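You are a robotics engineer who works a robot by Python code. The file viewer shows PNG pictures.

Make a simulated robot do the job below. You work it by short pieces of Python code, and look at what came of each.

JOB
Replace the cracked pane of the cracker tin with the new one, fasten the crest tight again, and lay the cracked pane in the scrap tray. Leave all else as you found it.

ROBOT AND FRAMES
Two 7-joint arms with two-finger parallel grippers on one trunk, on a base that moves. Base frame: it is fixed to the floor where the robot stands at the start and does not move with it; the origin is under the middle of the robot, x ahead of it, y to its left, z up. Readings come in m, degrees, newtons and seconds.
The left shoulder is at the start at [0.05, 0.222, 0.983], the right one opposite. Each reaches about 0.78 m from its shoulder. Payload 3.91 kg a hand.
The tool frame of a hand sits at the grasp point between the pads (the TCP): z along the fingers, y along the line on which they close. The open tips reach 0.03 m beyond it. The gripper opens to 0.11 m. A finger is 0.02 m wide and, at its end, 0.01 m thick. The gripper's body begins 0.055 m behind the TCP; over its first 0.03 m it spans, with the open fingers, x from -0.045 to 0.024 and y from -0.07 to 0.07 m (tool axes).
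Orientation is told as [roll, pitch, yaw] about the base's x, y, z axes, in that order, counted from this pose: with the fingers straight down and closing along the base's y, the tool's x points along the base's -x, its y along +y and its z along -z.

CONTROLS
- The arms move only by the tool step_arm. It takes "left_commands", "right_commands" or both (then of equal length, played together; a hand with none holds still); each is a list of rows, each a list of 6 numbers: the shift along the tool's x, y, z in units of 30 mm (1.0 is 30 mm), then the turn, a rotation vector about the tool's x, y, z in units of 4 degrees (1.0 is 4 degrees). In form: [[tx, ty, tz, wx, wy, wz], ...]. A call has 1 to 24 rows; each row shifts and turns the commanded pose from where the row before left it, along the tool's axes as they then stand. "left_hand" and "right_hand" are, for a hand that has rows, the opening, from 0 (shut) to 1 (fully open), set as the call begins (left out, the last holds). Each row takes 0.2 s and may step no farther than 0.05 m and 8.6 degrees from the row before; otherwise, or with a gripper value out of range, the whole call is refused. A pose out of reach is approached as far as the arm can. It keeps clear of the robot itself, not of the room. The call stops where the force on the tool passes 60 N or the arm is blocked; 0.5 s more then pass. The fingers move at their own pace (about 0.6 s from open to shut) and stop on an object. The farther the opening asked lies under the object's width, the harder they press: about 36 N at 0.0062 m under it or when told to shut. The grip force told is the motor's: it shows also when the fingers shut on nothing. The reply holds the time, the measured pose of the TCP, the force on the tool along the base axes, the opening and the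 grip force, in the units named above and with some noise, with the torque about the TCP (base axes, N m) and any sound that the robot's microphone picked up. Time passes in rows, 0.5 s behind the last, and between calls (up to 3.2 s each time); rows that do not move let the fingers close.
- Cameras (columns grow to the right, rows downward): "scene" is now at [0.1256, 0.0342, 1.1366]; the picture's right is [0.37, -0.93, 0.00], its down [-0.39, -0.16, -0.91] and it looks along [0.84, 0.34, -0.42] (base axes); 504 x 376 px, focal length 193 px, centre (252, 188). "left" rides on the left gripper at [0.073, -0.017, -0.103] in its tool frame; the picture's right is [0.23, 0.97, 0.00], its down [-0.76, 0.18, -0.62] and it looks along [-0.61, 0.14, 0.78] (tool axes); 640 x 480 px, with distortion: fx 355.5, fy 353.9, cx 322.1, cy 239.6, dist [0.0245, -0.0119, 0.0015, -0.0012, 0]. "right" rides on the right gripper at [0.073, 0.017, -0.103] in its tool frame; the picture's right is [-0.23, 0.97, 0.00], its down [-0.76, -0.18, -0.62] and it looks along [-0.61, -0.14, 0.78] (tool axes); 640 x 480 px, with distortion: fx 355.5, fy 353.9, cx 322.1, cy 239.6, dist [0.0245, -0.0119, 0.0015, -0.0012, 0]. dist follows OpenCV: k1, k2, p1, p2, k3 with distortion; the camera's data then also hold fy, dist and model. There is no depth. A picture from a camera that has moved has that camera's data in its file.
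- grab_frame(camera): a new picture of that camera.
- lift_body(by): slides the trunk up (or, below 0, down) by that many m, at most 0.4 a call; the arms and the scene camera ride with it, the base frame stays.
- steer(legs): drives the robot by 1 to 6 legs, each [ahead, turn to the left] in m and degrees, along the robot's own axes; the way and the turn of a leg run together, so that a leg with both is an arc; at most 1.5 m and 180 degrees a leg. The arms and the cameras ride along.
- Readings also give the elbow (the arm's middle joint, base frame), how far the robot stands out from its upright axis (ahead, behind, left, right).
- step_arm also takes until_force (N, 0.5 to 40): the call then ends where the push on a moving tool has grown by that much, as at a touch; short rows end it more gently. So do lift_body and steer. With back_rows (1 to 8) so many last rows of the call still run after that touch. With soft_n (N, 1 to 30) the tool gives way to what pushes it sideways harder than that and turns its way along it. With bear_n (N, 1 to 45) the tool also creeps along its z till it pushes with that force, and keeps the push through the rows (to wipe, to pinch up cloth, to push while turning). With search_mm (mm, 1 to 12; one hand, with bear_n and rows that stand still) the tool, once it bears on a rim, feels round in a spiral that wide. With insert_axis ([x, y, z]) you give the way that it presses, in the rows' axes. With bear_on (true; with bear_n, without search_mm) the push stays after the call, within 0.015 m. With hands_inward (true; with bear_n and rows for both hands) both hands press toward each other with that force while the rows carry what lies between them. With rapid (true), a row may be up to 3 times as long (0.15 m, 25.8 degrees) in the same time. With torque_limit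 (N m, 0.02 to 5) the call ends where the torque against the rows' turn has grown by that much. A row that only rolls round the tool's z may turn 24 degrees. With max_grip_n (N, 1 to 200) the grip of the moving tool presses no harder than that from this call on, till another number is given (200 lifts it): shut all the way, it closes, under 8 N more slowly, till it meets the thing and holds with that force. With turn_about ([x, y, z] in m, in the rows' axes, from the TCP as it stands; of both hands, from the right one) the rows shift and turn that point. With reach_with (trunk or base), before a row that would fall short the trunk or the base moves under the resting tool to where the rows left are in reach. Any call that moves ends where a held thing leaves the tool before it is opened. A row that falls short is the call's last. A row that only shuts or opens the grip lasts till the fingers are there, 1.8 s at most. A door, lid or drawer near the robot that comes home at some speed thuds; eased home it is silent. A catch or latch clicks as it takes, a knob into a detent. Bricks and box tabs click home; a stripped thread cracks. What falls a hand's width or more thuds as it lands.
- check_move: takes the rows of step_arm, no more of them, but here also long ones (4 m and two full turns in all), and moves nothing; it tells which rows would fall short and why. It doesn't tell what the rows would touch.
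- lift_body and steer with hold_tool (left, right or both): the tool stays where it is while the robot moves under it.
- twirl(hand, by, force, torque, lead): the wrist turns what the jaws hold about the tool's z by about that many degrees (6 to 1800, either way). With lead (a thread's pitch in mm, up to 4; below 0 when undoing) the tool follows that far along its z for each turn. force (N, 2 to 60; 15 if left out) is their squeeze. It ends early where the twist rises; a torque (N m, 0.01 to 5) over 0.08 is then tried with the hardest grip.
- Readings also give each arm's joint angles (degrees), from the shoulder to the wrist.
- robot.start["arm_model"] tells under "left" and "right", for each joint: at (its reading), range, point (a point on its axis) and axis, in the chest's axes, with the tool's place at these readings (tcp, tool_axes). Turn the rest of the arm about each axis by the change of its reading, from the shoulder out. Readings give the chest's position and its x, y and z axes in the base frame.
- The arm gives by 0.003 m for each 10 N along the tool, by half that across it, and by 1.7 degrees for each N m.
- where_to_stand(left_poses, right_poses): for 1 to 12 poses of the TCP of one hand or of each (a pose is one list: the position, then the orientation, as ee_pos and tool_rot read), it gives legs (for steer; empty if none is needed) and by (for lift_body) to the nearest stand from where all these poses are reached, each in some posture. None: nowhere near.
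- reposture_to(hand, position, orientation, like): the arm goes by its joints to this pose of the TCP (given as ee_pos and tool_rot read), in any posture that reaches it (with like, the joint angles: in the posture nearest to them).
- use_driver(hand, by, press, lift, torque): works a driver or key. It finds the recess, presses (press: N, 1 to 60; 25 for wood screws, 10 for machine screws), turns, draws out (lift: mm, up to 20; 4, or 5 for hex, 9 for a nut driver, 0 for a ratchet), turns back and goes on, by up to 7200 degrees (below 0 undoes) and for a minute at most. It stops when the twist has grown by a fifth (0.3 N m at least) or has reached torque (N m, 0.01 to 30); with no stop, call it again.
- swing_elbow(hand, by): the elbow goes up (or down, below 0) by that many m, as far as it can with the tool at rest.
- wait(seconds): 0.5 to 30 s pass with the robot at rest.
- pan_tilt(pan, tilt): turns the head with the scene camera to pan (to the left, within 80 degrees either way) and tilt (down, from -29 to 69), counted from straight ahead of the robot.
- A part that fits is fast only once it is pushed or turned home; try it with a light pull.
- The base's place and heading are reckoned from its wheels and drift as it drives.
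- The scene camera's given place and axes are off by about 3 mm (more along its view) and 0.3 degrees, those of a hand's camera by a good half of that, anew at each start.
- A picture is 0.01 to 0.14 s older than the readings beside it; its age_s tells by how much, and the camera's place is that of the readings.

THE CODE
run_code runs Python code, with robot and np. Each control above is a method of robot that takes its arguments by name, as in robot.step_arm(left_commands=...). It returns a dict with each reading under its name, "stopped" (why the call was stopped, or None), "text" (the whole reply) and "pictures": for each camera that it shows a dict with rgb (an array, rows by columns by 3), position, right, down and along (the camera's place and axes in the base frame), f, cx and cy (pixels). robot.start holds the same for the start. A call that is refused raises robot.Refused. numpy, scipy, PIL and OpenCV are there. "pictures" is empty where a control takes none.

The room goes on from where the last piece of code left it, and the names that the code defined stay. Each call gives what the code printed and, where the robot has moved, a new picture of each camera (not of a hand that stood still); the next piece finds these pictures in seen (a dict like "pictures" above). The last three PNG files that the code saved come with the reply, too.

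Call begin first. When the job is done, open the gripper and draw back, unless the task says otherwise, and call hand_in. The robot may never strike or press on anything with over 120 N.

Request:
begin()

```text
The code runs in /workdir/runs/start0.
clock: 0.0
left_ee_pos: [0.3392, 0.2658, 1.0896]
left_tool_rot: [0.0, 0.0, 0.1]
left_wrist_force: [-0.4, 0.1, 0.6]
left_wrist_torque: [0.0, 0.01, 0.01]
left_finger_gap: 0.1098
left_gripper_force: 0.1
left_joint angles: [-9.2, 137.6, 39.6, 97.7, 141.1, -101.6, 34.7]
left_elbow: [0.1036, 0.4137, 1.2056]
right_ee_pos: [0.3939, -0.0882, 1.0458]
right_tool_rot: [-0.1, 0.1, 0.1]
right_wrist_force: [0.2, -0.3, -0.4]
right_wrist_torque: [0.0, 0.03, 0.02]
right_finger_gap: 0.1098
right_gripper_force: 0.2
right_joint angles: [114.9, 24.5, -74.1, 88.6, -65.7, 115.2, -107.1]
right_elbow: [0.302, -0.3279, 1.108]
trunk travel left (down, up): [-0.225, 0.257]
robot x, y, heading: [-0.0008, 0.0018, 0.1]
stands out: [0.439, 0.293, 0.489, 0.396]
chest position: [0.0014, -0.0012, 0.9825]
chest axes: [[1.0, 0.0, 0.0], [0.0, 1.0, 0.0], [0.0, 0.0, 1.0]]
head pan, tilt: [21.8, 24.7]
at 0 s; pictures: scene, right, left
```

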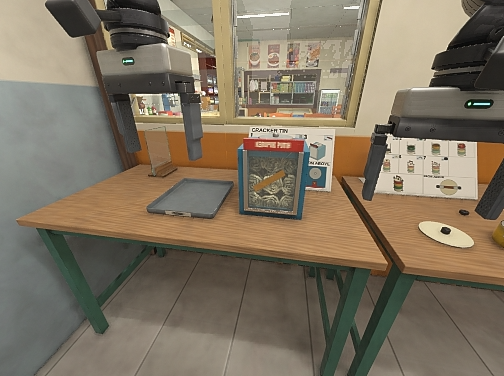

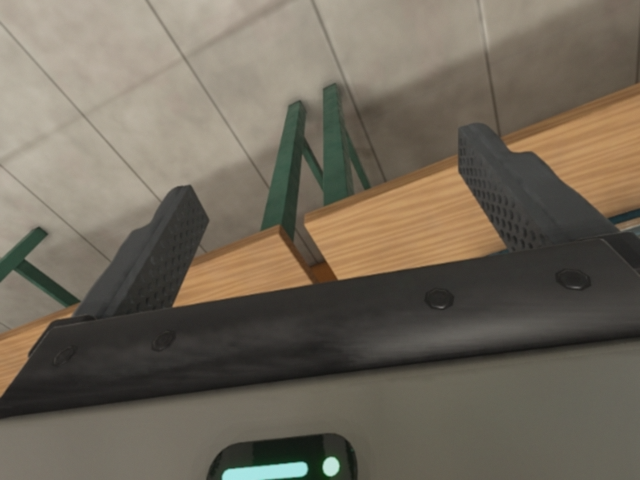

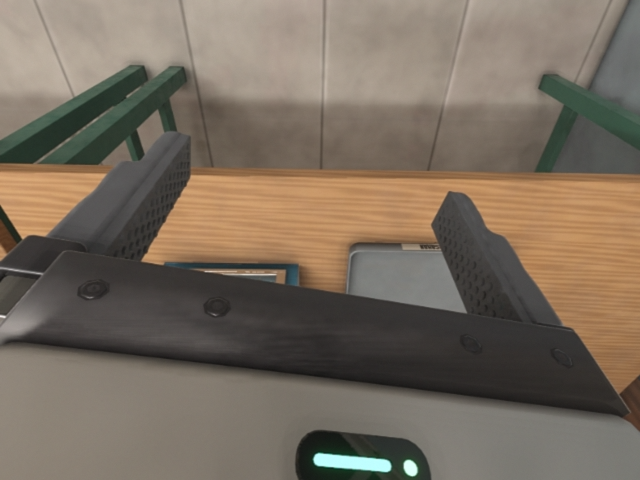

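```python
from PIL import Image
import cv2, json
print(robot.start.keys())
for k,v in robot.start.items():
    if k not in ('pictures','text'): print(k, v)
for k,p in robot.start['pictures'].items():
    print(k,{a:(b if a!='rgb' else b.shape) for a,b in p.items()})
def save(img,name,crop=None,s=1):
    if isinstance(img,dict): img=img['rgb']
    im=Image.fromarray(img)
    if crop: im=im.crop(crop)
    if s!=1: im=im.resize((int(im.width*s),int(im.height*s)),Image.LANCZOS)
    im.save(name)
save(robot.start['pictures']['scene'],'a.png',(120,100,360,250),5)
```

```text
dict_keys(['stopped', 'text', 'clock', 'left_ee_pos', 'left_tool_rot', 'left_wrist_force', 'left_wrist_torque', 'left_finger_gap', 'left_gripper_force', 'left_joint angles', 'left_elbow', 'right_ee_pos', 'right_tool_rot', 'right_wrist_force', 'right_wrist_torque', 'right_finger_gap', 'right_gripper_force', 'right_joint angles', 'right_elbow', 'trunk travel left (down, up)', 'robot x, y, heading', 'stands out', 'chest position', 'chest axes', 'head pan, tilt', 'pictures', 'arm_model'])
stopped None
clock 0.0
left_ee_pos [0.3392, 0.2658, 1.0896]
left_tool_rot [0.0, 0.0, 0.1]
left_wrist_force [-0.4, 0.1, 0.6]
left_wrist_torque [0.0, 0.01, 0.01]
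left_finger_gap 0.1098
left_gripper_force 0.1
left_joint angles [-9.2, 137.6, 39.6, 97.7, 141.1, -101.6, 34.7]
left_elbow [0.1036, 0.4137, 1.2056]
right_ee_pos [0.3939, -0.0882, 1.0458]
right_tool_rot [-0.1, 0.1, 0.1]
right_wrist_force [0.2, -0.3, -0.4]
right_wrist_torque [0.0, 0.03, 0.02]
right_finger_gap 0.1098
right_gripper_force 0.2
right_joint angles [114.9, 24.5, -74.1, 88.6, -65.7, 115.2, -107.1]
right_elbow [0.302, -0.3279, 1.108]
trunk travel left (down, up) [-0.225, 0.257]
robot x, y, heading [-0.0008, 0.0018, 0.1]
stands out [0.439, 0.293, 0.489, 0.396]
chest position [0.0014, -0.0012, 0.9825]
chest axes [[1.0, 0.0, 0.0], [0.0, 1.0, 0.0], [0.0, 0.0, 1.0]]
head pan, tilt [21.8, 24.7]
arm_model {'left': {'at': [-9.17, 137.55, 39.61, 97.68, 141.05, -101.63, 34.66], 'range': [[-66.0, 170.0], [-23.0, 147.0], [-147.0, 147.0], [2.0, 144.0], [-164.0, 164.0], [-115.0, 115.0], [-172.0, 172.0]], 'point': [[0.05, 0.1578, 0.0], [0.05, 0.2222, 0.0], [0.0605, 0.2825, 0.065], [0.1016, 0.4137, 0.2228], [0.1804, 0.3745, 0.2567], [0.3382, 0.2656, 0.2963], [0.3383, 0.2656, 0.2413]], 'axis': [[0.0, -1.0, 0.0], [0.9872, 0.0, -0.1593], [-0.1175, -0.6749, -0.7285], [0.5465, 0.5685, -0.6149], [-0.806, 0.5563, -0.202], [-0.5679, -0.8231, -0.0009], [-0.0008, -0.0005, 1.0]], 'slides': [False, False, False, False, False, False, False], 'tcp': [0.3384, 0.2657, 0.1063], 'tool_axes': [[-1.0, -0.0009, -0.0008], [-0.0009, 1.0, 0.0005], [0.0008, 0.0005, -1.0]]}, 'right': {'at': [114.87, 24.5, -74.12, 88.6, -65.71, 115.16, -107.14], 'range': [[-66.0, 170.0], [-23.0, 147.0], [-147.0, 147.0], [2.0, 144.0], [-164.0, 164.0], [-115.0, 115.0], [-172.0, 172.0]], 'point': [[0.05, -0.1578, 0.0], [0.05, -0.2222, 0.0], [0.1237, -0.2593, 0.0342], [0.3006, -0.3282, 0.1222], [0.3416, -0.2572, 0.1688], [0.3939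, -0.0878, 0.2521], [0.3939, -0.0878, 0.1971]], 'axis': [[0.0, -1.0, 0.0], [0.4205, 0.0, -0.9073], [0.8256, -0.4147, 0.3827], [-0.5074, -0.2489, 0.825], [0.267, 0.8648, 0.4252], [-0.9555, 0.295, -0.0001], [0.0001, 0.0, -1.0]], 'slides': [False, False, False, False, False, False, False], 'tcp': [0.3939, -0.0878, 0.0621], 'tool_axes': [[-1.0, 0.0004, -0.0001], [0.0004, 1.0, 0.0], [0.0001, 0.0, -1.0]]}}
scene {'position': array([0.1256, 0.0342, 1.1366]), 'right': array([ 0.3713, -0.9285,  0.    ]), 'down': array([-0.388 , -0.1552, -0.9085]), 'along': array([ 0.8436,  0.3373, -0.4178]), 'f': 192.9, 'cx': 252.0, 'cy': 188.0, 'age_s': 0.037, 'rgb': (376, 504, 3)}
right {'position': array([ 0.3202, -0.0709,  1.1482]), 'right': array([ 2.277e-01,  9.738e-01, -4.000e-04]), 'down': array([ 0.7617, -0.1778,  0.6231]), 'along': array([ 0.6066, -0.1421, -0.7822]), 'f': 355.5, 'cx': 322.1, 'cy': 239.6, 'fy': 353.9, 'dist': array([ 0.0245, -0.0119,  0.0015, -0.0012,  0.    ]), 'model': 'radial', 'age_s': 0.052, 'rgb': (480, 640, 3)}
left {'position': array([0.266 , 0.2503, 1.1941]), 'right': array([-2.289e-01,  9.734e-01, -5.000e-04]), 'down': array([0.7609, 0.1793, 0.6236]), 'along': array([ 0.6071,  0.1424, -0.7818]), 'f': 355.5, 'cx': 322.1, 'cy': 239.6, 'fy': 353.9, 'dist': array([ 0.0245, -0.0119,  0.0015, -0.0012,  0.    ]), 'model': 'radial', 'age_s': 0.033, 'rgb': (480, 640, 3)}
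at 0 s; pictures: a.png
```

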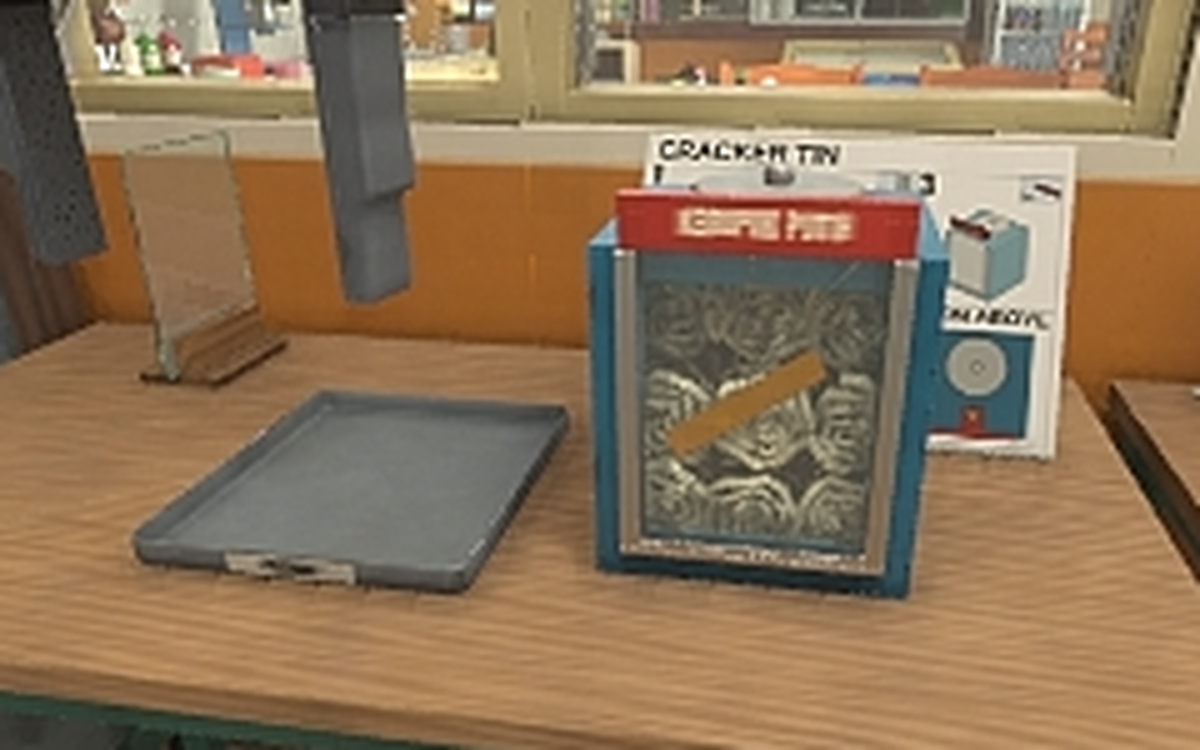

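```python
from scipy.spatial.transform import Rotation as Rot
np.set_printoptions(precision=4,suppress=True)
R0=np.diag([-1.,1,-1])
def rpy2R(r): return Rot.from_euler('xyz',r,degrees=True).as_matrix()@R0
def R2rpy(R): return Rot.from_matrix(R@R0.T).as_euler('xyz',degrees=True)
def ray(p,u,v):
    if 'dist' in p:
        K=np.array([[p['f'],0,p['cx']],[0,p['fy'],p['cy']],[0,0,1]])
        x,y=cv2.undistortPoints(np.array([[[u,v]]],float),K,np.array(p['dist']))[0,0]
    else: x=(u-p['cx'])/p['f']; y=(v-p['cy'])/p['f']
    d=x*np.array(p['right'])+y*np.array(p['down'])+np.array(p['along'])
    return np.array(p['position']),d/np.linalg.norm(d)
def onz(p,u,v,z):
    o,d=ray(p,u,v); return o+d*(z-o[2])/d[2]
def onplane(p,u,v,p0,n):
    o,d=ray(p,u,v); return o+d*((np.array(p0)-o)@n)/(d@n)
def tri(obs):
    A=np.zeros((3,3));b=np.zeros(3);rs=[]
    for p,u,v in obs:
        o,d=ray(p,u,v);M=np.eye(3)-np.outer(d,d);A+=M;b+=M@o;rs.append((o,M))
    X=np.linalg.solve(A,b)
    return X,[round(float(np.linalg.norm(M@(X-o))),4) for o,M in rs]
def proj(p,X):
    X=np.atleast_2d(X)-np.array(p['position'])
    c=np.stack([X@p['right'],X@p['down'],X@p['along']],1)
    if 'dist' in p:
        K=np.array([[p['f'],0,p['cx']],[0,p['fy'],p['cy']],[0,0,1]])
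        return cv2.projectPoints(c,np.zeros(3),np.zeros(3),K,np.array(p['dist']))[0][:,0]
    return np.stack([p['f']*c[:,0]/c[:,2]+p['cx'],p['f']*c[:,1]/c[:,2]+p['cy']],1)
S0=robot.start['pictures']
print(tri([(S0['scene'],301.8,219.5),(S0['left'],165,262)]))
print(tri([(S0['scene'],239.6,213.6),(S0['left'],299,264)]))
print(tri([(S0['scene'],213,216),(S0['left'],350,244)]))
print(tri([(S0['scene'],387,264),(S0['right'],305,215)]))
print(tri([(S0['scene'],405,268),(S0['right'],279,226)]))
```

```text
(array([0.7208, 0.0846, 0.7496]), [0.0023, 0.0023])
(array([0.6726, 0.3041, 0.7512]), [0.0021, 0.0021])
(array([0.5968, 0.3699, 0.7702]), [0.003, 0.003])
(array([ 0.571 , -0.1468,  0.7707]), [0.0055, 0.0055])
(array([ 0.5868, -0.1892,  0.76  ]), [0.0041, 0.0041])
at 0 s; pictures: none, as the robot has not moved
```

```python
p=S0['scene']
for n,(u,v) in dict(tFL=(16,221),tFR=(387,264),tBR=(333,175),tBL=(138,165),tinL=(239.6,213.6),tinR=(301.8,219.5),trFL=(147,212),trFR=(213,218),trBR=(233,184),trBL=(184,181),st1=(148,176),st2=(164,177),st3=(177,169),card=(331,191)).items():
    print(n,onz(p,u,v,0.75))
p=S0['left']
for n,(u,v) in dict(e1=(0,165),e2=(639,176),tinR=(165,262),tinL=(299,264),tr=(350,244)).items():
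    print(n,onz(p,u,v,0.75))
```

```text
tFL [0.3434 1.0099 0.75  ]
tFR [ 0.5993 -0.152   0.75  ]
tBR [ 1.2376 -0.0115  0.75  ]
tBL [0.9631 1.1641 0.75  ]
tinL [0.6773 0.3045 0.75  ]
tinR [0.7238 0.0835 0.75  ]
trFL [0.5576 0.6339 0.75  ]
trFR [0.6153 0.3806 0.75  ]
trBR [0.9154 0.4528 0.75  ]
trBL [0.8557 0.7075 0.75  ]
st1 [0.8399 0.9411 0.75  ]
st2 [0.8611 0.8473 0.75  ]
st3 [0.994  0.8745 0.75  ]
card [ 1.0114 -0.0064  0.75  ]
e1 [ 0.5837 -0.1219  0.75  ]
e2 [0.3993 0.7326 0.75  ]
tinR [0.7178 0.0865 0.75  ]
tinL [0.6714 0.3053 0.75  ]
tr [0.6094 0.3771 0.75  ]
at 0 s; pictures: none, as the robot has not moved
```

```python
def show(r,keys=None):
    print('stopped:',r['stopped'])
    for k in r:
        if k in('pictures','text','stopped','chest axes','arm_model'): continue
        if keys is None or any(x in k for x in keys): print(' ',k,r[k])
r=robot.lift_body(by=0.25); show(r)
r=robot.pan_tilt(pan=0,tilt=68)
a=robot.grab_frame(camera='scene')['pictures']['scene']; save(a,'a.png',s=2)
r=robot.pan_tilt(pan=22,tilt=35)
a=robot.grab_frame(camera='scene')['pictures']['scene']; save(a,'b.png',(100,60,380,260),4)
print(r['text'])
```

```text
stopped: None
  clock 3.6
  left_ee_pos [0.3378, 0.2653, 1.3384]
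  left_tool_rot [0.0, 0.0, 0.1]
  left_wrist_force [-0.5, -0.1, 0.3]
  left_wrist_torque [-0.01, 0.01, 0.01]
  left_finger_gap 0.1098
  left_gripper_force 0.2
  left_joint angles [-9.2, 137.6, 39.7, 97.5, 141.1, -101.8, 34.7]
  left_elbow [0.1015, 0.412, 1.4541]
  right_ee_pos [0.3932, -0.0874, 1.2951]
  right_tool_rot [-0.1, 0.1, 0.1]
  right_wrist_force [-0.6, -0.9, 0.0]
  right_wrist_torque [0.01, 0.0, -0.01]
  right_finger_gap 0.1098
  right_gripper_force 0.0
  right_joint angles [114.9, 24.4, -73.9, 88.5, -65.7, 115.4, -107.1]
  right_elbow [0.3015, -0.3314, 1.3567]
  trunk travel left (down, up) [-0.475, 0.007]
  robot x, y, heading [-0.0008, 0.0018, 0.1]
  stands out [0.439, 0.293, 0.488, 0.396]
  chest position [0.0003, 0.0004, 1.2321]
  head pan, tilt [21.8, 24.7]
clock: 6.5
left_ee_pos: [0.3379, 0.2653, 1.3386]
left_tool_rot: [0.0, -0.1, 0.1]
left_wrist_force: [-0.4, 0.3, 0.4]
left_wrist_torque: [0.02, -0.01, 0.0]
left_finger_gap: 0.1098
left_gripper_force: 0.1
left_joint angles: [-9.2, 137.6, 39.7, 97.4, 141.1, -101.8, 34.6]
left_elbow: [0.1015, 0.412, 1.4541]
right_ee_pos: [0.3933, -0.0875, 1.2954]
right_tool_rot: [-0.1, 0.1, 0.1]
right_wrist_force: [0.3, -0.1, 0.6]
right_wrist_torque: [0.0, 0.03, -0.01]
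right_finger_gap: 0.1098
right_gripper_force: 0.1
right_joint angles: [114.9, 24.4, -73.9, 88.4, -65.7, 115.4, -107.1]
right_elbow: [0.3015, -0.3314, 1.3567]
trunk travel left (down, up): [-0.475, 0.007]
robot x, y, heading: [-0.0008, 0.0018, 0.1]
stands out: [0.439, 0.293, 0.488, 0.395]
chest position: [0.0003, 0.0004, 1.2321]
chest axes: [[1.0, 0.0, 0.0], [0.0, 1.0, 0.0], [0.0, 0.0, 1.0]]
head pan, tilt: [22.1, 35.1]
at 7 s; pictures: scene, right, left, a.png, b.png
```

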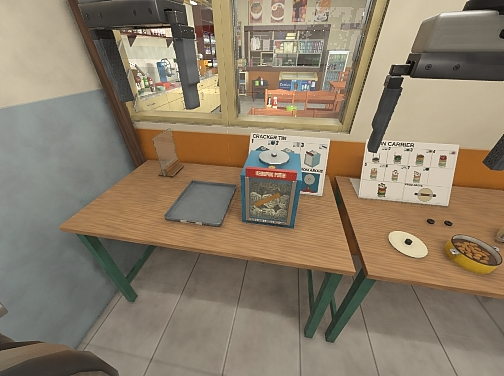

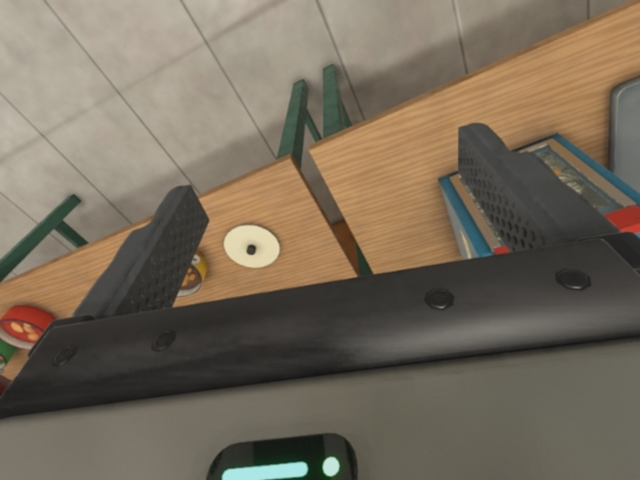

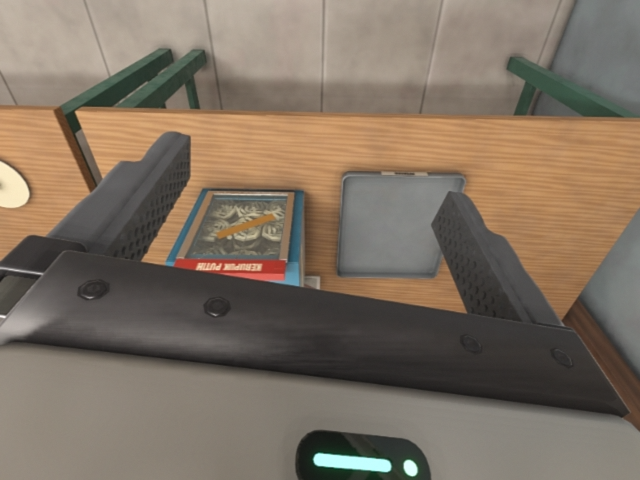

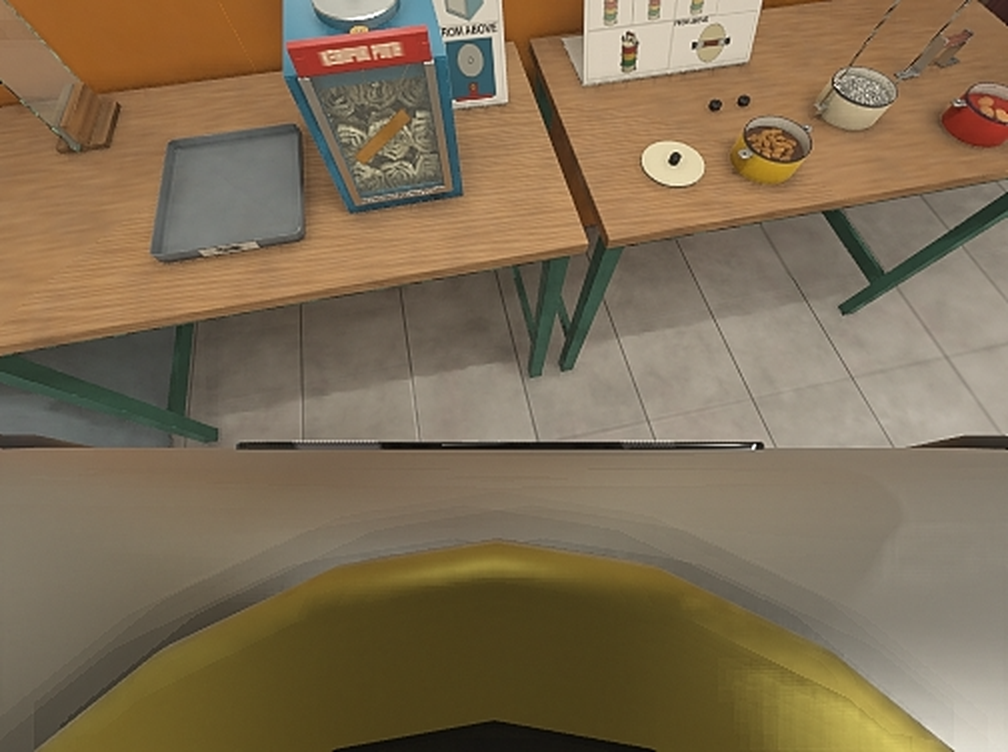

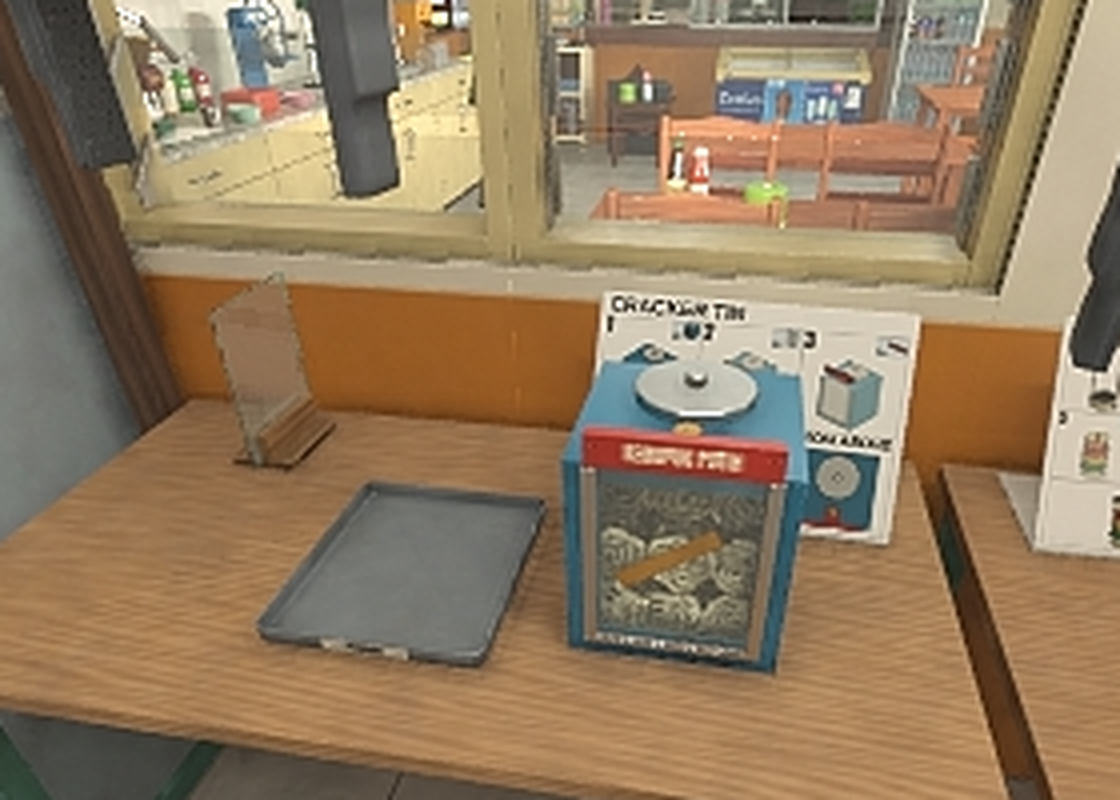

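```python
r=robot.steer(legs=[[0,80],[0.27,0],[0,-68]]); show(r,['robot','stands','ee_pos'])
r=robot.steer(legs=[[0.1,0]]); show(r,['robot','stands','ee_pos','rot'])
r=robot.pan_tilt(pan=0,tilt=42)
```

```text
stopped: None
  left_ee_pos [0.3237, 0.5918, 1.3387]
  right_ee_pos [0.4497, 0.2571, 1.2947]
  robot x, y, heading [0.0433, 0.2627, 11.8]
  stands out [0.439, 0.293, 0.489, 0.396]
stopped: None
  left_ee_pos [0.4209, 0.6131, 1.3397]
  left_tool_rot [0.1, -0.1, 11.8]
  right_ee_pos [0.5462, 0.2768, 1.2947]
  right_tool_rot [0.0, -0.1, 11.8]
  robot x, y, heading [0.1473, 0.2816, 11.9]
  stands out [0.438, 0.293, 0.488, 0.396]
at 18 s; pictures: scene, right, left
```

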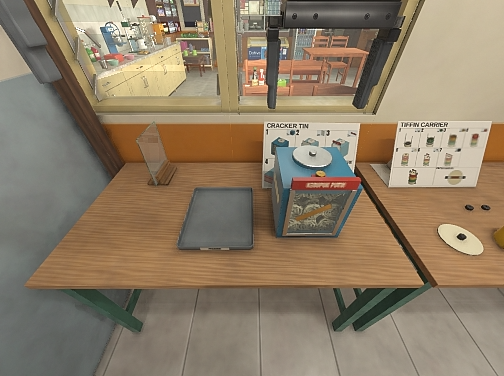

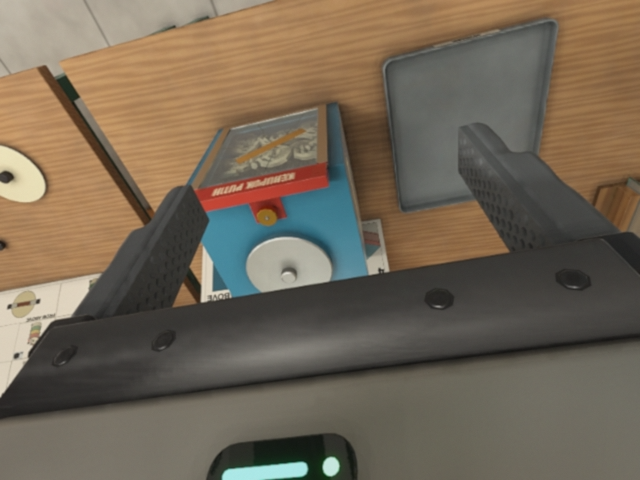

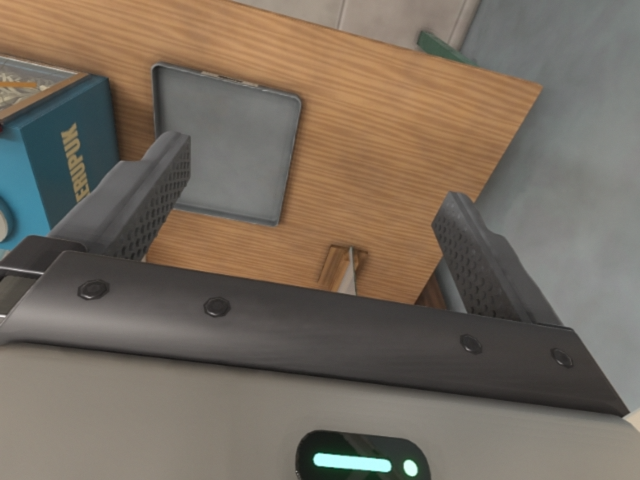

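```python
YAW=12.0
Wm=Rot.from_euler('z',YAW,degrees=True).as_matrix()
def W(u,v,z): return Wm@np.array([u,v,z],float)
def toW(p): return Wm.T@np.array(p,float)
def RW(roll=0,pitch=0,yaw=0): return Wm@rpy2R([roll,pitch,yaw])
last=[r]
def upd(r): last[0]=r; return r
def state():
    return upd(robot.wait(seconds=0.5))
def pose(h,r=None):
    r=r or last[0]
    return np.array(r[h+'_ee_pos']),rpy2R(r[h+'_tool_rot'])
def rows_for(p0,Ra,p1,Rb,step=0.03,astep=6,n=None):
    rv=Rot.from_matrix(Ra.T@Rb).as_rotvec()
    if n is None: n=int(max(1,np.ceil(np.linalg.norm(p1-p0)/step),np.ceil(np.degrees(np.linalg.norm(rv))/astep)))
    rows=[];R=Ra.copy();dR=Rot.from_rotvec(rv/n).as_matrix()
    for i in range(n):
        t=R.T@(p1-p0)/n/0.03
        rows.append([float(x) for x in list(t)+list(np.degrees(rv/n)/4)])
        R=R@dR
    return rows
def rep(h,r=None):
    r=r or last[0]
    p,R=pose(h,r)
    print(h,'uvz',toW(p),'rpyW',R2rpy(Wm.T@R).round(1),'F',toW(r[h+'_wrist_force']).round(1),'T',toW(r[h+'_wrist_torque']).round(2),'gap',r[h+'_finger_gap'],'gf',r[h+'_gripper_force'],'stop',r['stopped'], 'j',r[h+'_joint angles'])
    for k in r:
        if 'sound' in k or 'heard' in k: print('   ',k,r[k])
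def move(h,p1=None,Rb=None,step=0.03,astep=6,grip=None,quiet=False,**kw):
    p0,Ra=pose(h)
    if p1 is None: p1=p0
    if Rb is None: Rb=Ra
    rows=rows_for(p0,Ra,np.array(p1),Rb,step,astep)
    for i in range(0,len(rows),24):
        a={h+'_commands':rows[i:i+24]}
        if grip is not None: a[h+'_hand']=grip
        r=upd(robot.step_arm(**a,**kw))
        if r['stopped']: break
    if not quiet: rep(h)
    return r
def check(h,p1,Rb,step=0.03):
    p0,Ra=pose(h)
    rows=rows_for(p0,Ra,np.array(p1),Rb,step)
    if len(rows)>24: rows=rows_for(p0,Ra,np.array(p1),Rb,n=24)
    c=robot.check_move(**{h+'_commands':rows})
    print(c['text'])
    return c
def grab(c):
    return robot.grab_frame(camera=c)['pictures'][c]
state(); rep('left'); rep('right')
c=check('left',W(0.55,0.55,1.25),RW(0,40,0))
```

```text
left uvz [0.539  0.5113 1.3391] rpyW [ 0.1  0.  -0.2] F [-0.1  0.  -0.4] T [-0.01 -0.01  0.03] gap 0.1098 gf 0.0 stop None j [-9.2, 137.6, 39.7, 97.3, 141.1, -101.9, 34.5]
right uvz [0.5933 0.157  1.2948] rpyW [ 0.  -0.1 -0.2] F [-0.5 -0.8  0.1] T [ 0.01 -0.   -0.02] gap 0.1098 gf 0.1 stop None j [114.8, 24.5, -73.8, 88.5, -65.8, 115.4, -107.1]
every row is in reach
at 18 s; pictures: scene
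```

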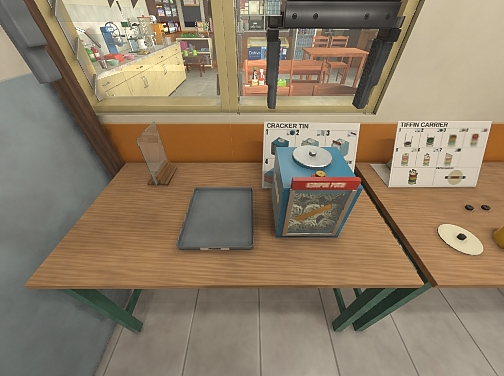

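```python
r=move('left',W(0.55,0.55,1.2),RW(0,50,0))
```

```text
left uvz [0.5493 0.5474 1.207 ] rpyW [-0.3 47.2 -0.2] F [ 0.1 -0.7  1.1] T [ 0.01 -0.01 -0.02] gap 0.1098 gf 0.0 stop None j [-38.6, 146.3, 24.8, 85.7, 151.5, -115.2, 19.8]
at 20 s; pictures: scene, left
```

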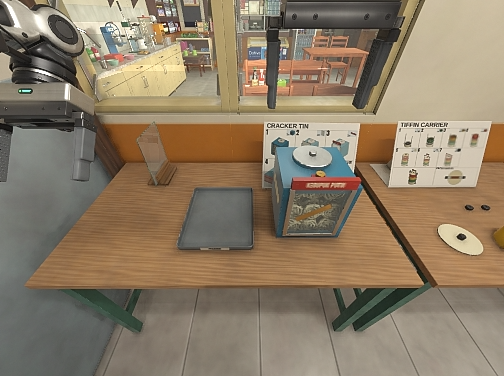

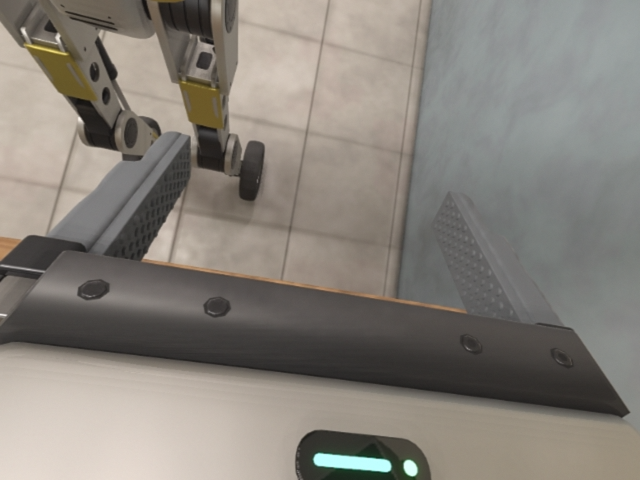

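```python
p=seen['left']
print('wheel front',toW(onz(p,250,199,0.08)),'wheel back',toW(onz(p,256,143,0.1)),'wall',toW(onz(p,400,250,0)),toW(onz(p,430,20,0)))
r=move('left',W(0.55,0.52,1.25),RW(0,0,0))
r=upd(robot.steer(legs=[[0.11,0]])); show(r,['robot','stands','chest pos']); print(toW([*r['robot x, y, heading'][:2],0]))
rep('left');rep('right')
c=check('right',W(0.90,0.02,1.18),RW(0,-15,0))
```

```text
wheel front [0.2716 0.4345 0.08  ] wheel back [0.0705 0.4198 0.1   ] wall [0.3428 1.0366 0.    ] [-0.6993  1.0469  0.    ]
left uvz [0.5487 0.5201 1.2489] rpyW [0.  0.1 0.2] F [-0.1 -0.5 -0.6] T [ 0.01 -0.01 -0.01] gap 0.1098 gf 0.1 stop None j [-13.2, 130.7, 34.7, 110.3, 132.7, -89.9, 38.1]
stopped: None
  robot x, y, heading [0.2497, 0.302, 11.8]
  stands out [0.438, 0.293, 0.515, 0.396]
  chest position [0.2502, 0.3044, 1.2316]
[0.307  0.2435 0.    ]
left uvz [0.6569 0.5208 1.2494] rpyW [-0.1  0.2  0.2] F [-0.2  0.1  0.2] T [-0.03 -0.03  0.03] gap 0.1098 gf 0.0 stop None j [-13.2, 130.8, 34.8, 110.1, 132.8, -90.1, 38.0]
right uvz [0.7011 0.1557 1.2948] rpyW [ 0.  -0.1 -0.2] F [-0.7 -0.6 -0.2] T [-0.02 -0.04  0.02] gap 0.1098 gf 0.0 stop None j [114.8, 24.5, -73.8, 88.5, -65.8, 115.4, -107.1]
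every row is in reach
at 24 s; pictures: scene, right, left
```

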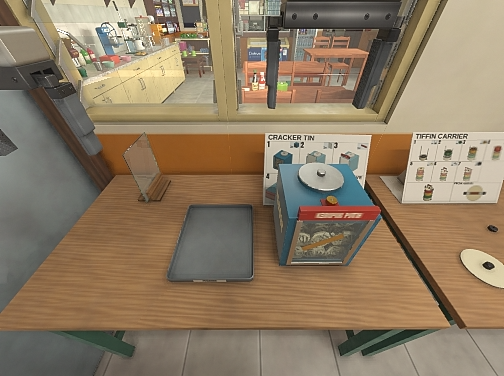

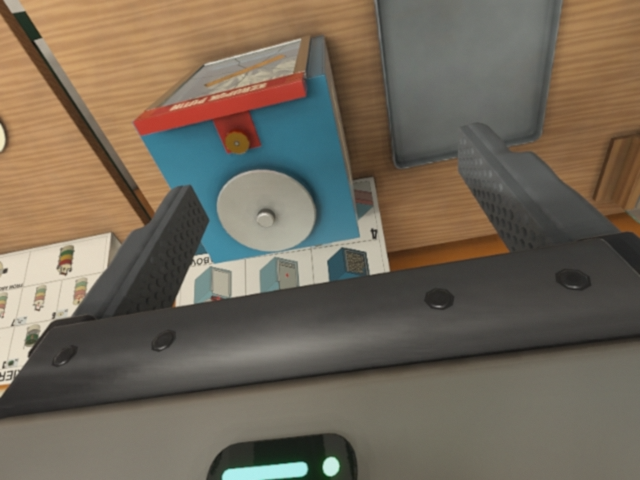

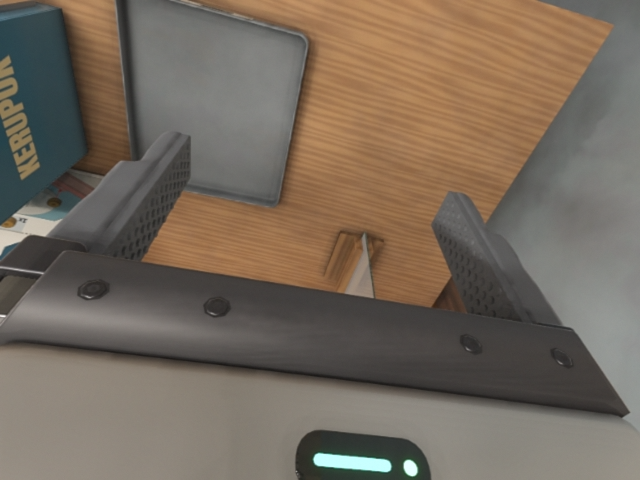

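```python
P1=dict(seen)
print(toW(tri([(seen['right'],237,143),(seen['scene'],331.5,199)])[0]), toW(tri([(seen['right'],265,217),(seen['scene'],322,172)])[0]))
r=move('right',W(0.95,0.05,1.2),RW(0,-12,12))
a=grab('right'); save(a['rgb'][::-1,::-1],'a.png',(0,140,640,480),2.2)
```

```text
[0.7655 0.0468 1.0207] [0.8613 0.0471 1.0311]
right uvz [0.9471 0.0527 1.1999] rpyW [  0.1 -11.7  12. ] F [-0.3 -0.  -0.2] T [-0.02 -0.03  0.02] gap 0.1098 gf 0.0 stop None j [103.6, 14.1, -84.7, 33.6, -91.3, 94.2, -172.2]
at 27 s; pictures: scene, right, a.png
```

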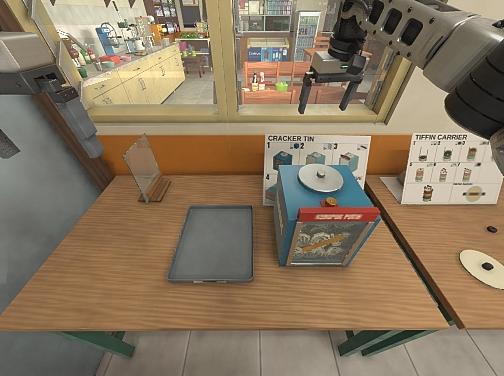

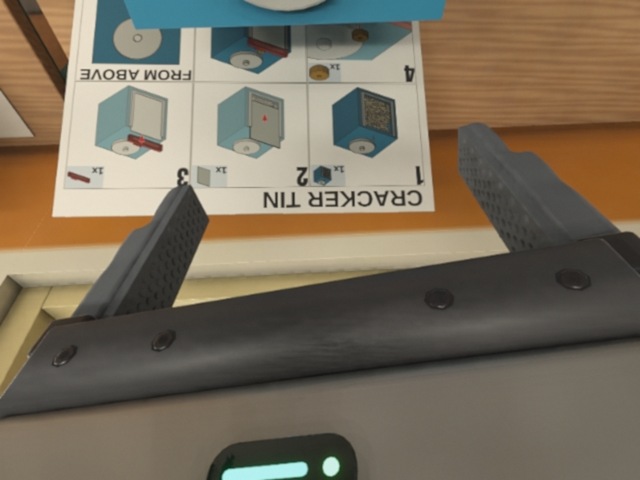

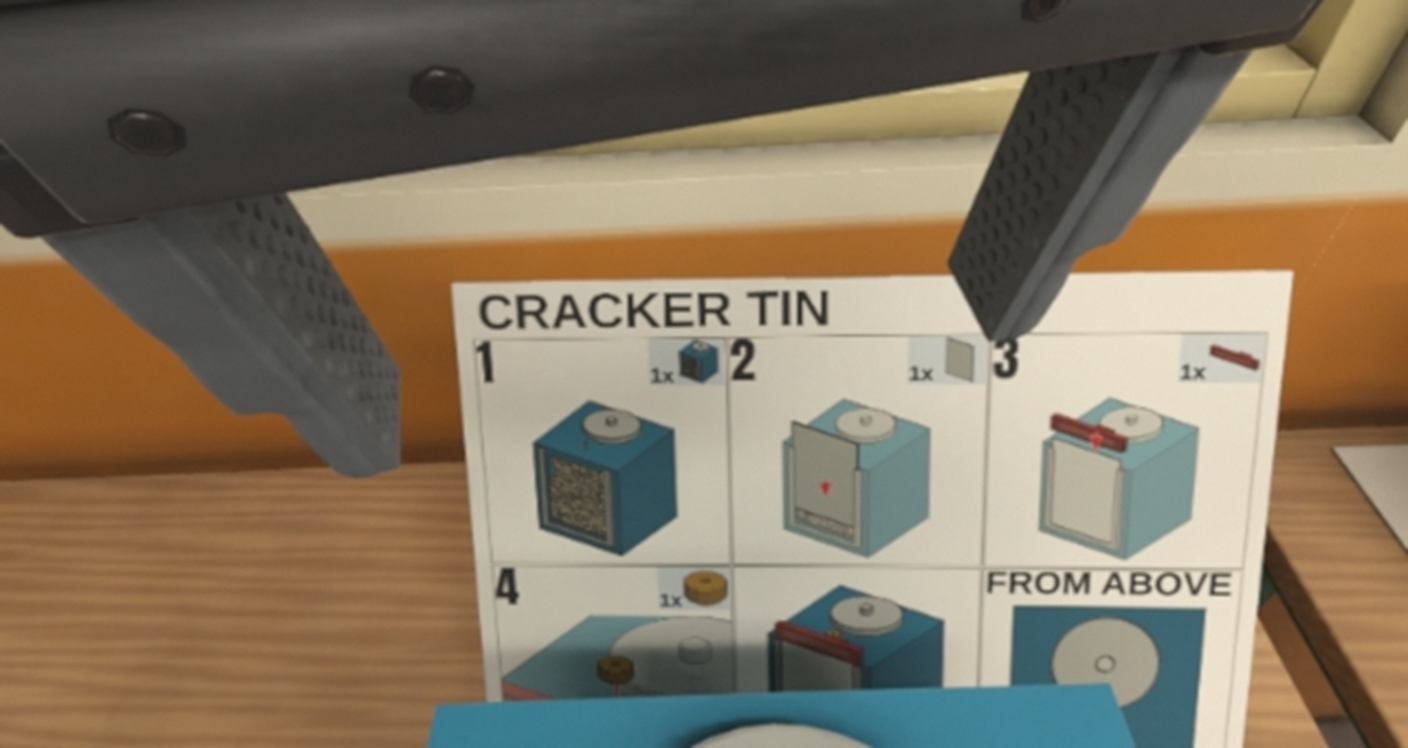

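```python
save(a['rgb'][::-1,::-1],'c.png',(200,260,600,480),3.6)
r=move('right',W(0.99,0.07,1.12),RW(0,-8,12))
a=grab('right'); save(a['rgb'][::-1,::-1],'a.png',(100,180,640,480),2.7)
```

```text
right uvz [0.9504 0.0547 1.1917] rpyW [ -0.  -11.9  11.7] F [ 0.5 -0.1 -0.4] T [-0.02 -0.04  0.02] gap 0.1098 gf 0.0 stop None j [103.0, 13.6, -84.9, 32.9, -91.5, 93.2, -172.3]
at 27 s; pictures: scene, right, c.png, a.png
```

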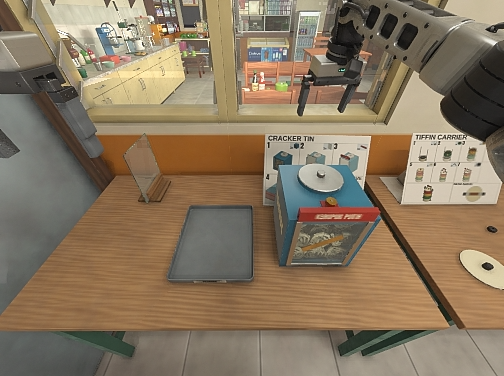

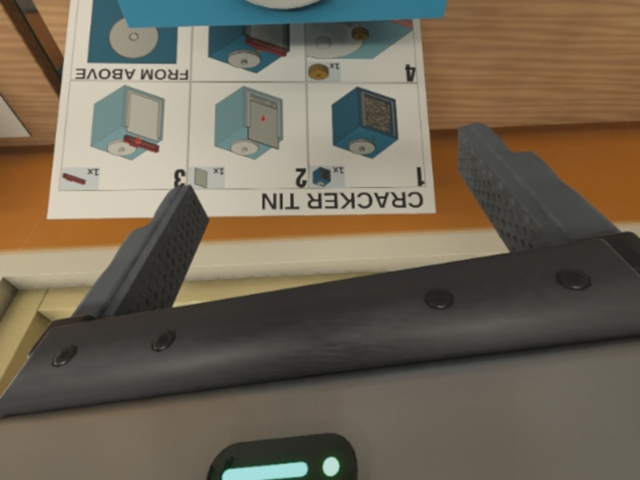

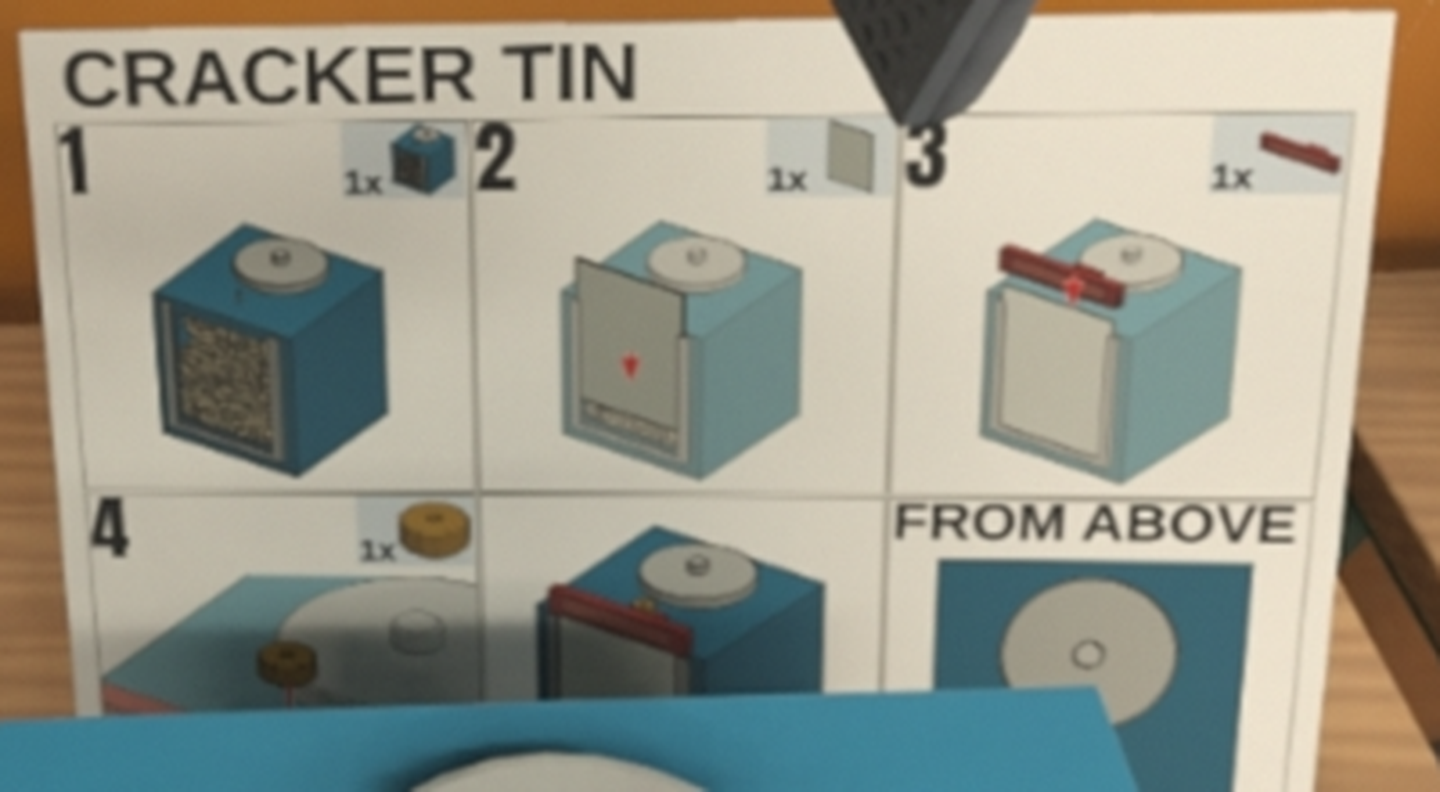

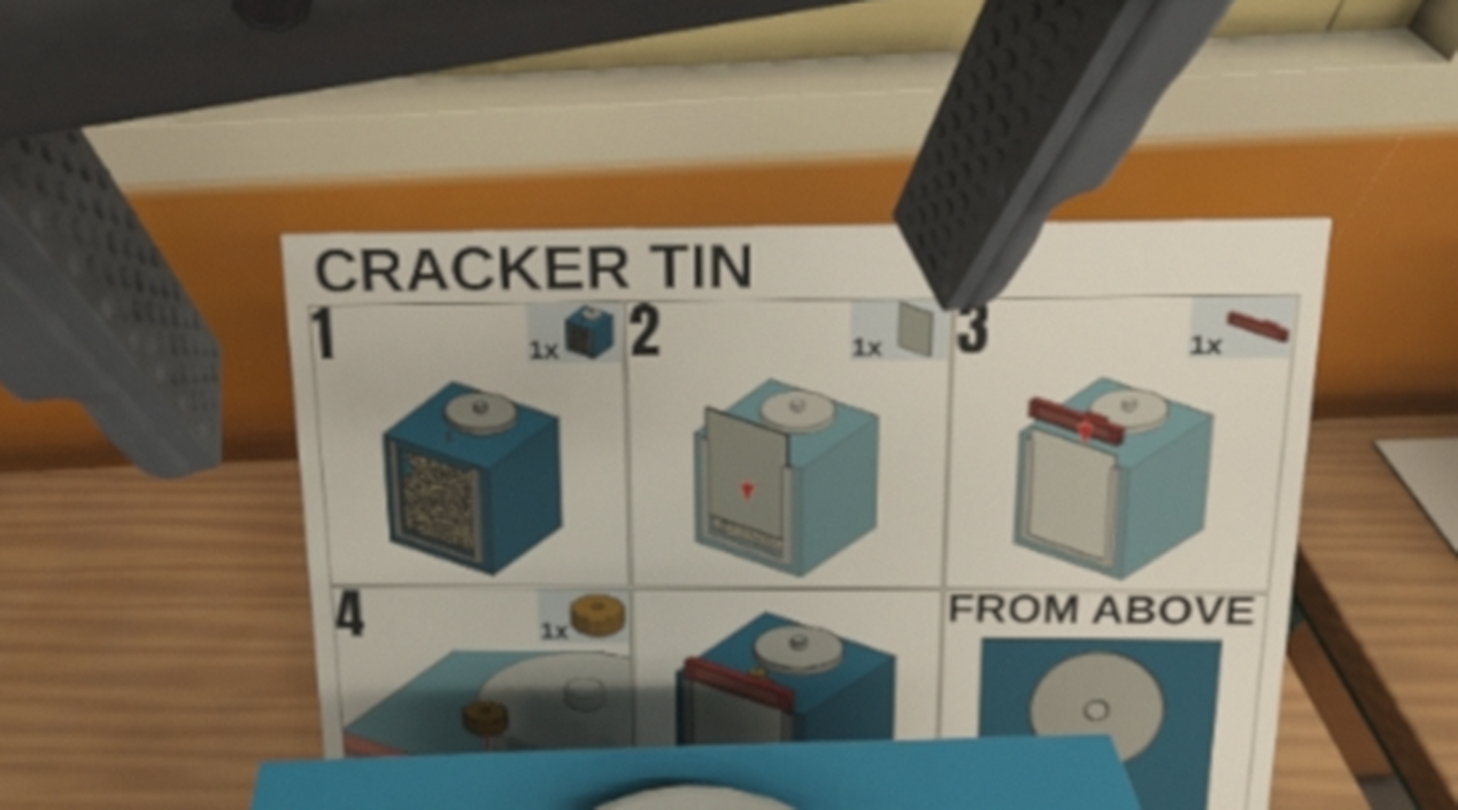

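```python
def move(h,p1=None,Rb=None,step=0.03,astep=6,grip=None,quiet=False,**kw):
    p0,Ra=pose(h)
    if p1 is None: p1=p0
    if Rb is None: Rb=Ra
    rows=rows_for(p0,Ra,np.array(p1),Rb,step,astep)
    for i in range(0,len(rows),24):
        a={h+'_commands':rows[i:i+24]}
        if grip is not None: a[h+'_hand']=grip
        r=upd(robot.step_arm(**a,**kw))
        if r['stopped']: break
    p,R=pose(h)
    e=np.linalg.norm(p-p1); ea=np.degrees(Rot.from_matrix(R.T@Rb).magnitude())
    if not quiet or e>0.004 or ea>1.5: rep(h)
    if e>0.004 or ea>1.5: print('  SHORT by',round(e,4),round(ea,1), extra(r))
    return r
known=set(robot.start.keys())
def extra(r):
    return {k:r[k] for k in r if k not in known}, [l for l in r['text'].split('\n') if l.split(':')[0] not in known]
print(extra(last[0]))
r=move('right',W(0.80,0.047,1.2),RW(0,0,0))
r=move('right',W(0.77,0.047,1.10),RW(0,0,0))
A1=grab('right'); save(A1,'a.png',(100,0,540,300),3.2)
```

```text
({'right hand out of reach, approached as far as the arm can': 'row 1 (row 1: joint 7 at its end (1 is at the shoulder); short by 0.015 m and 1.0 degrees)', "right joints allow a turn about the tool's z of": [340.0, 0.0]}, ['right hand out of reach, approached as far as the arm can: row 1 (row 1: joint 7 at its end (1 is at the shoulder); short by 0.015 m and 1.0 degrees)', "right joints allow a turn about the tool's z of: [340.0, 0.0]"])
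right uvz [0.8007 0.045  1.202 ] rpyW [-0.1  0.   0.3] F [ 0.5 -0.8 -0.7] T [-0.02 -0.01 -0.04] gap 0.1098 gf 0.2 stop None j [107.7, 37.0, -87.1, 81.6, -77.8, 105.3, -133.8]
right uvz [0.7694 0.0476 1.0987] rpyW [-0.2  0.1 -0.2] F [-0.5  0.9 -0.4] T [ 0.01 -0.04  0.  ] gap 0.1098 gf 0.1 stop None j [98.2, 44.3, -91.3, 97.8, -83.7, 93.7, -126.2]
at 30 s; pictures: scene, right, a.png
```

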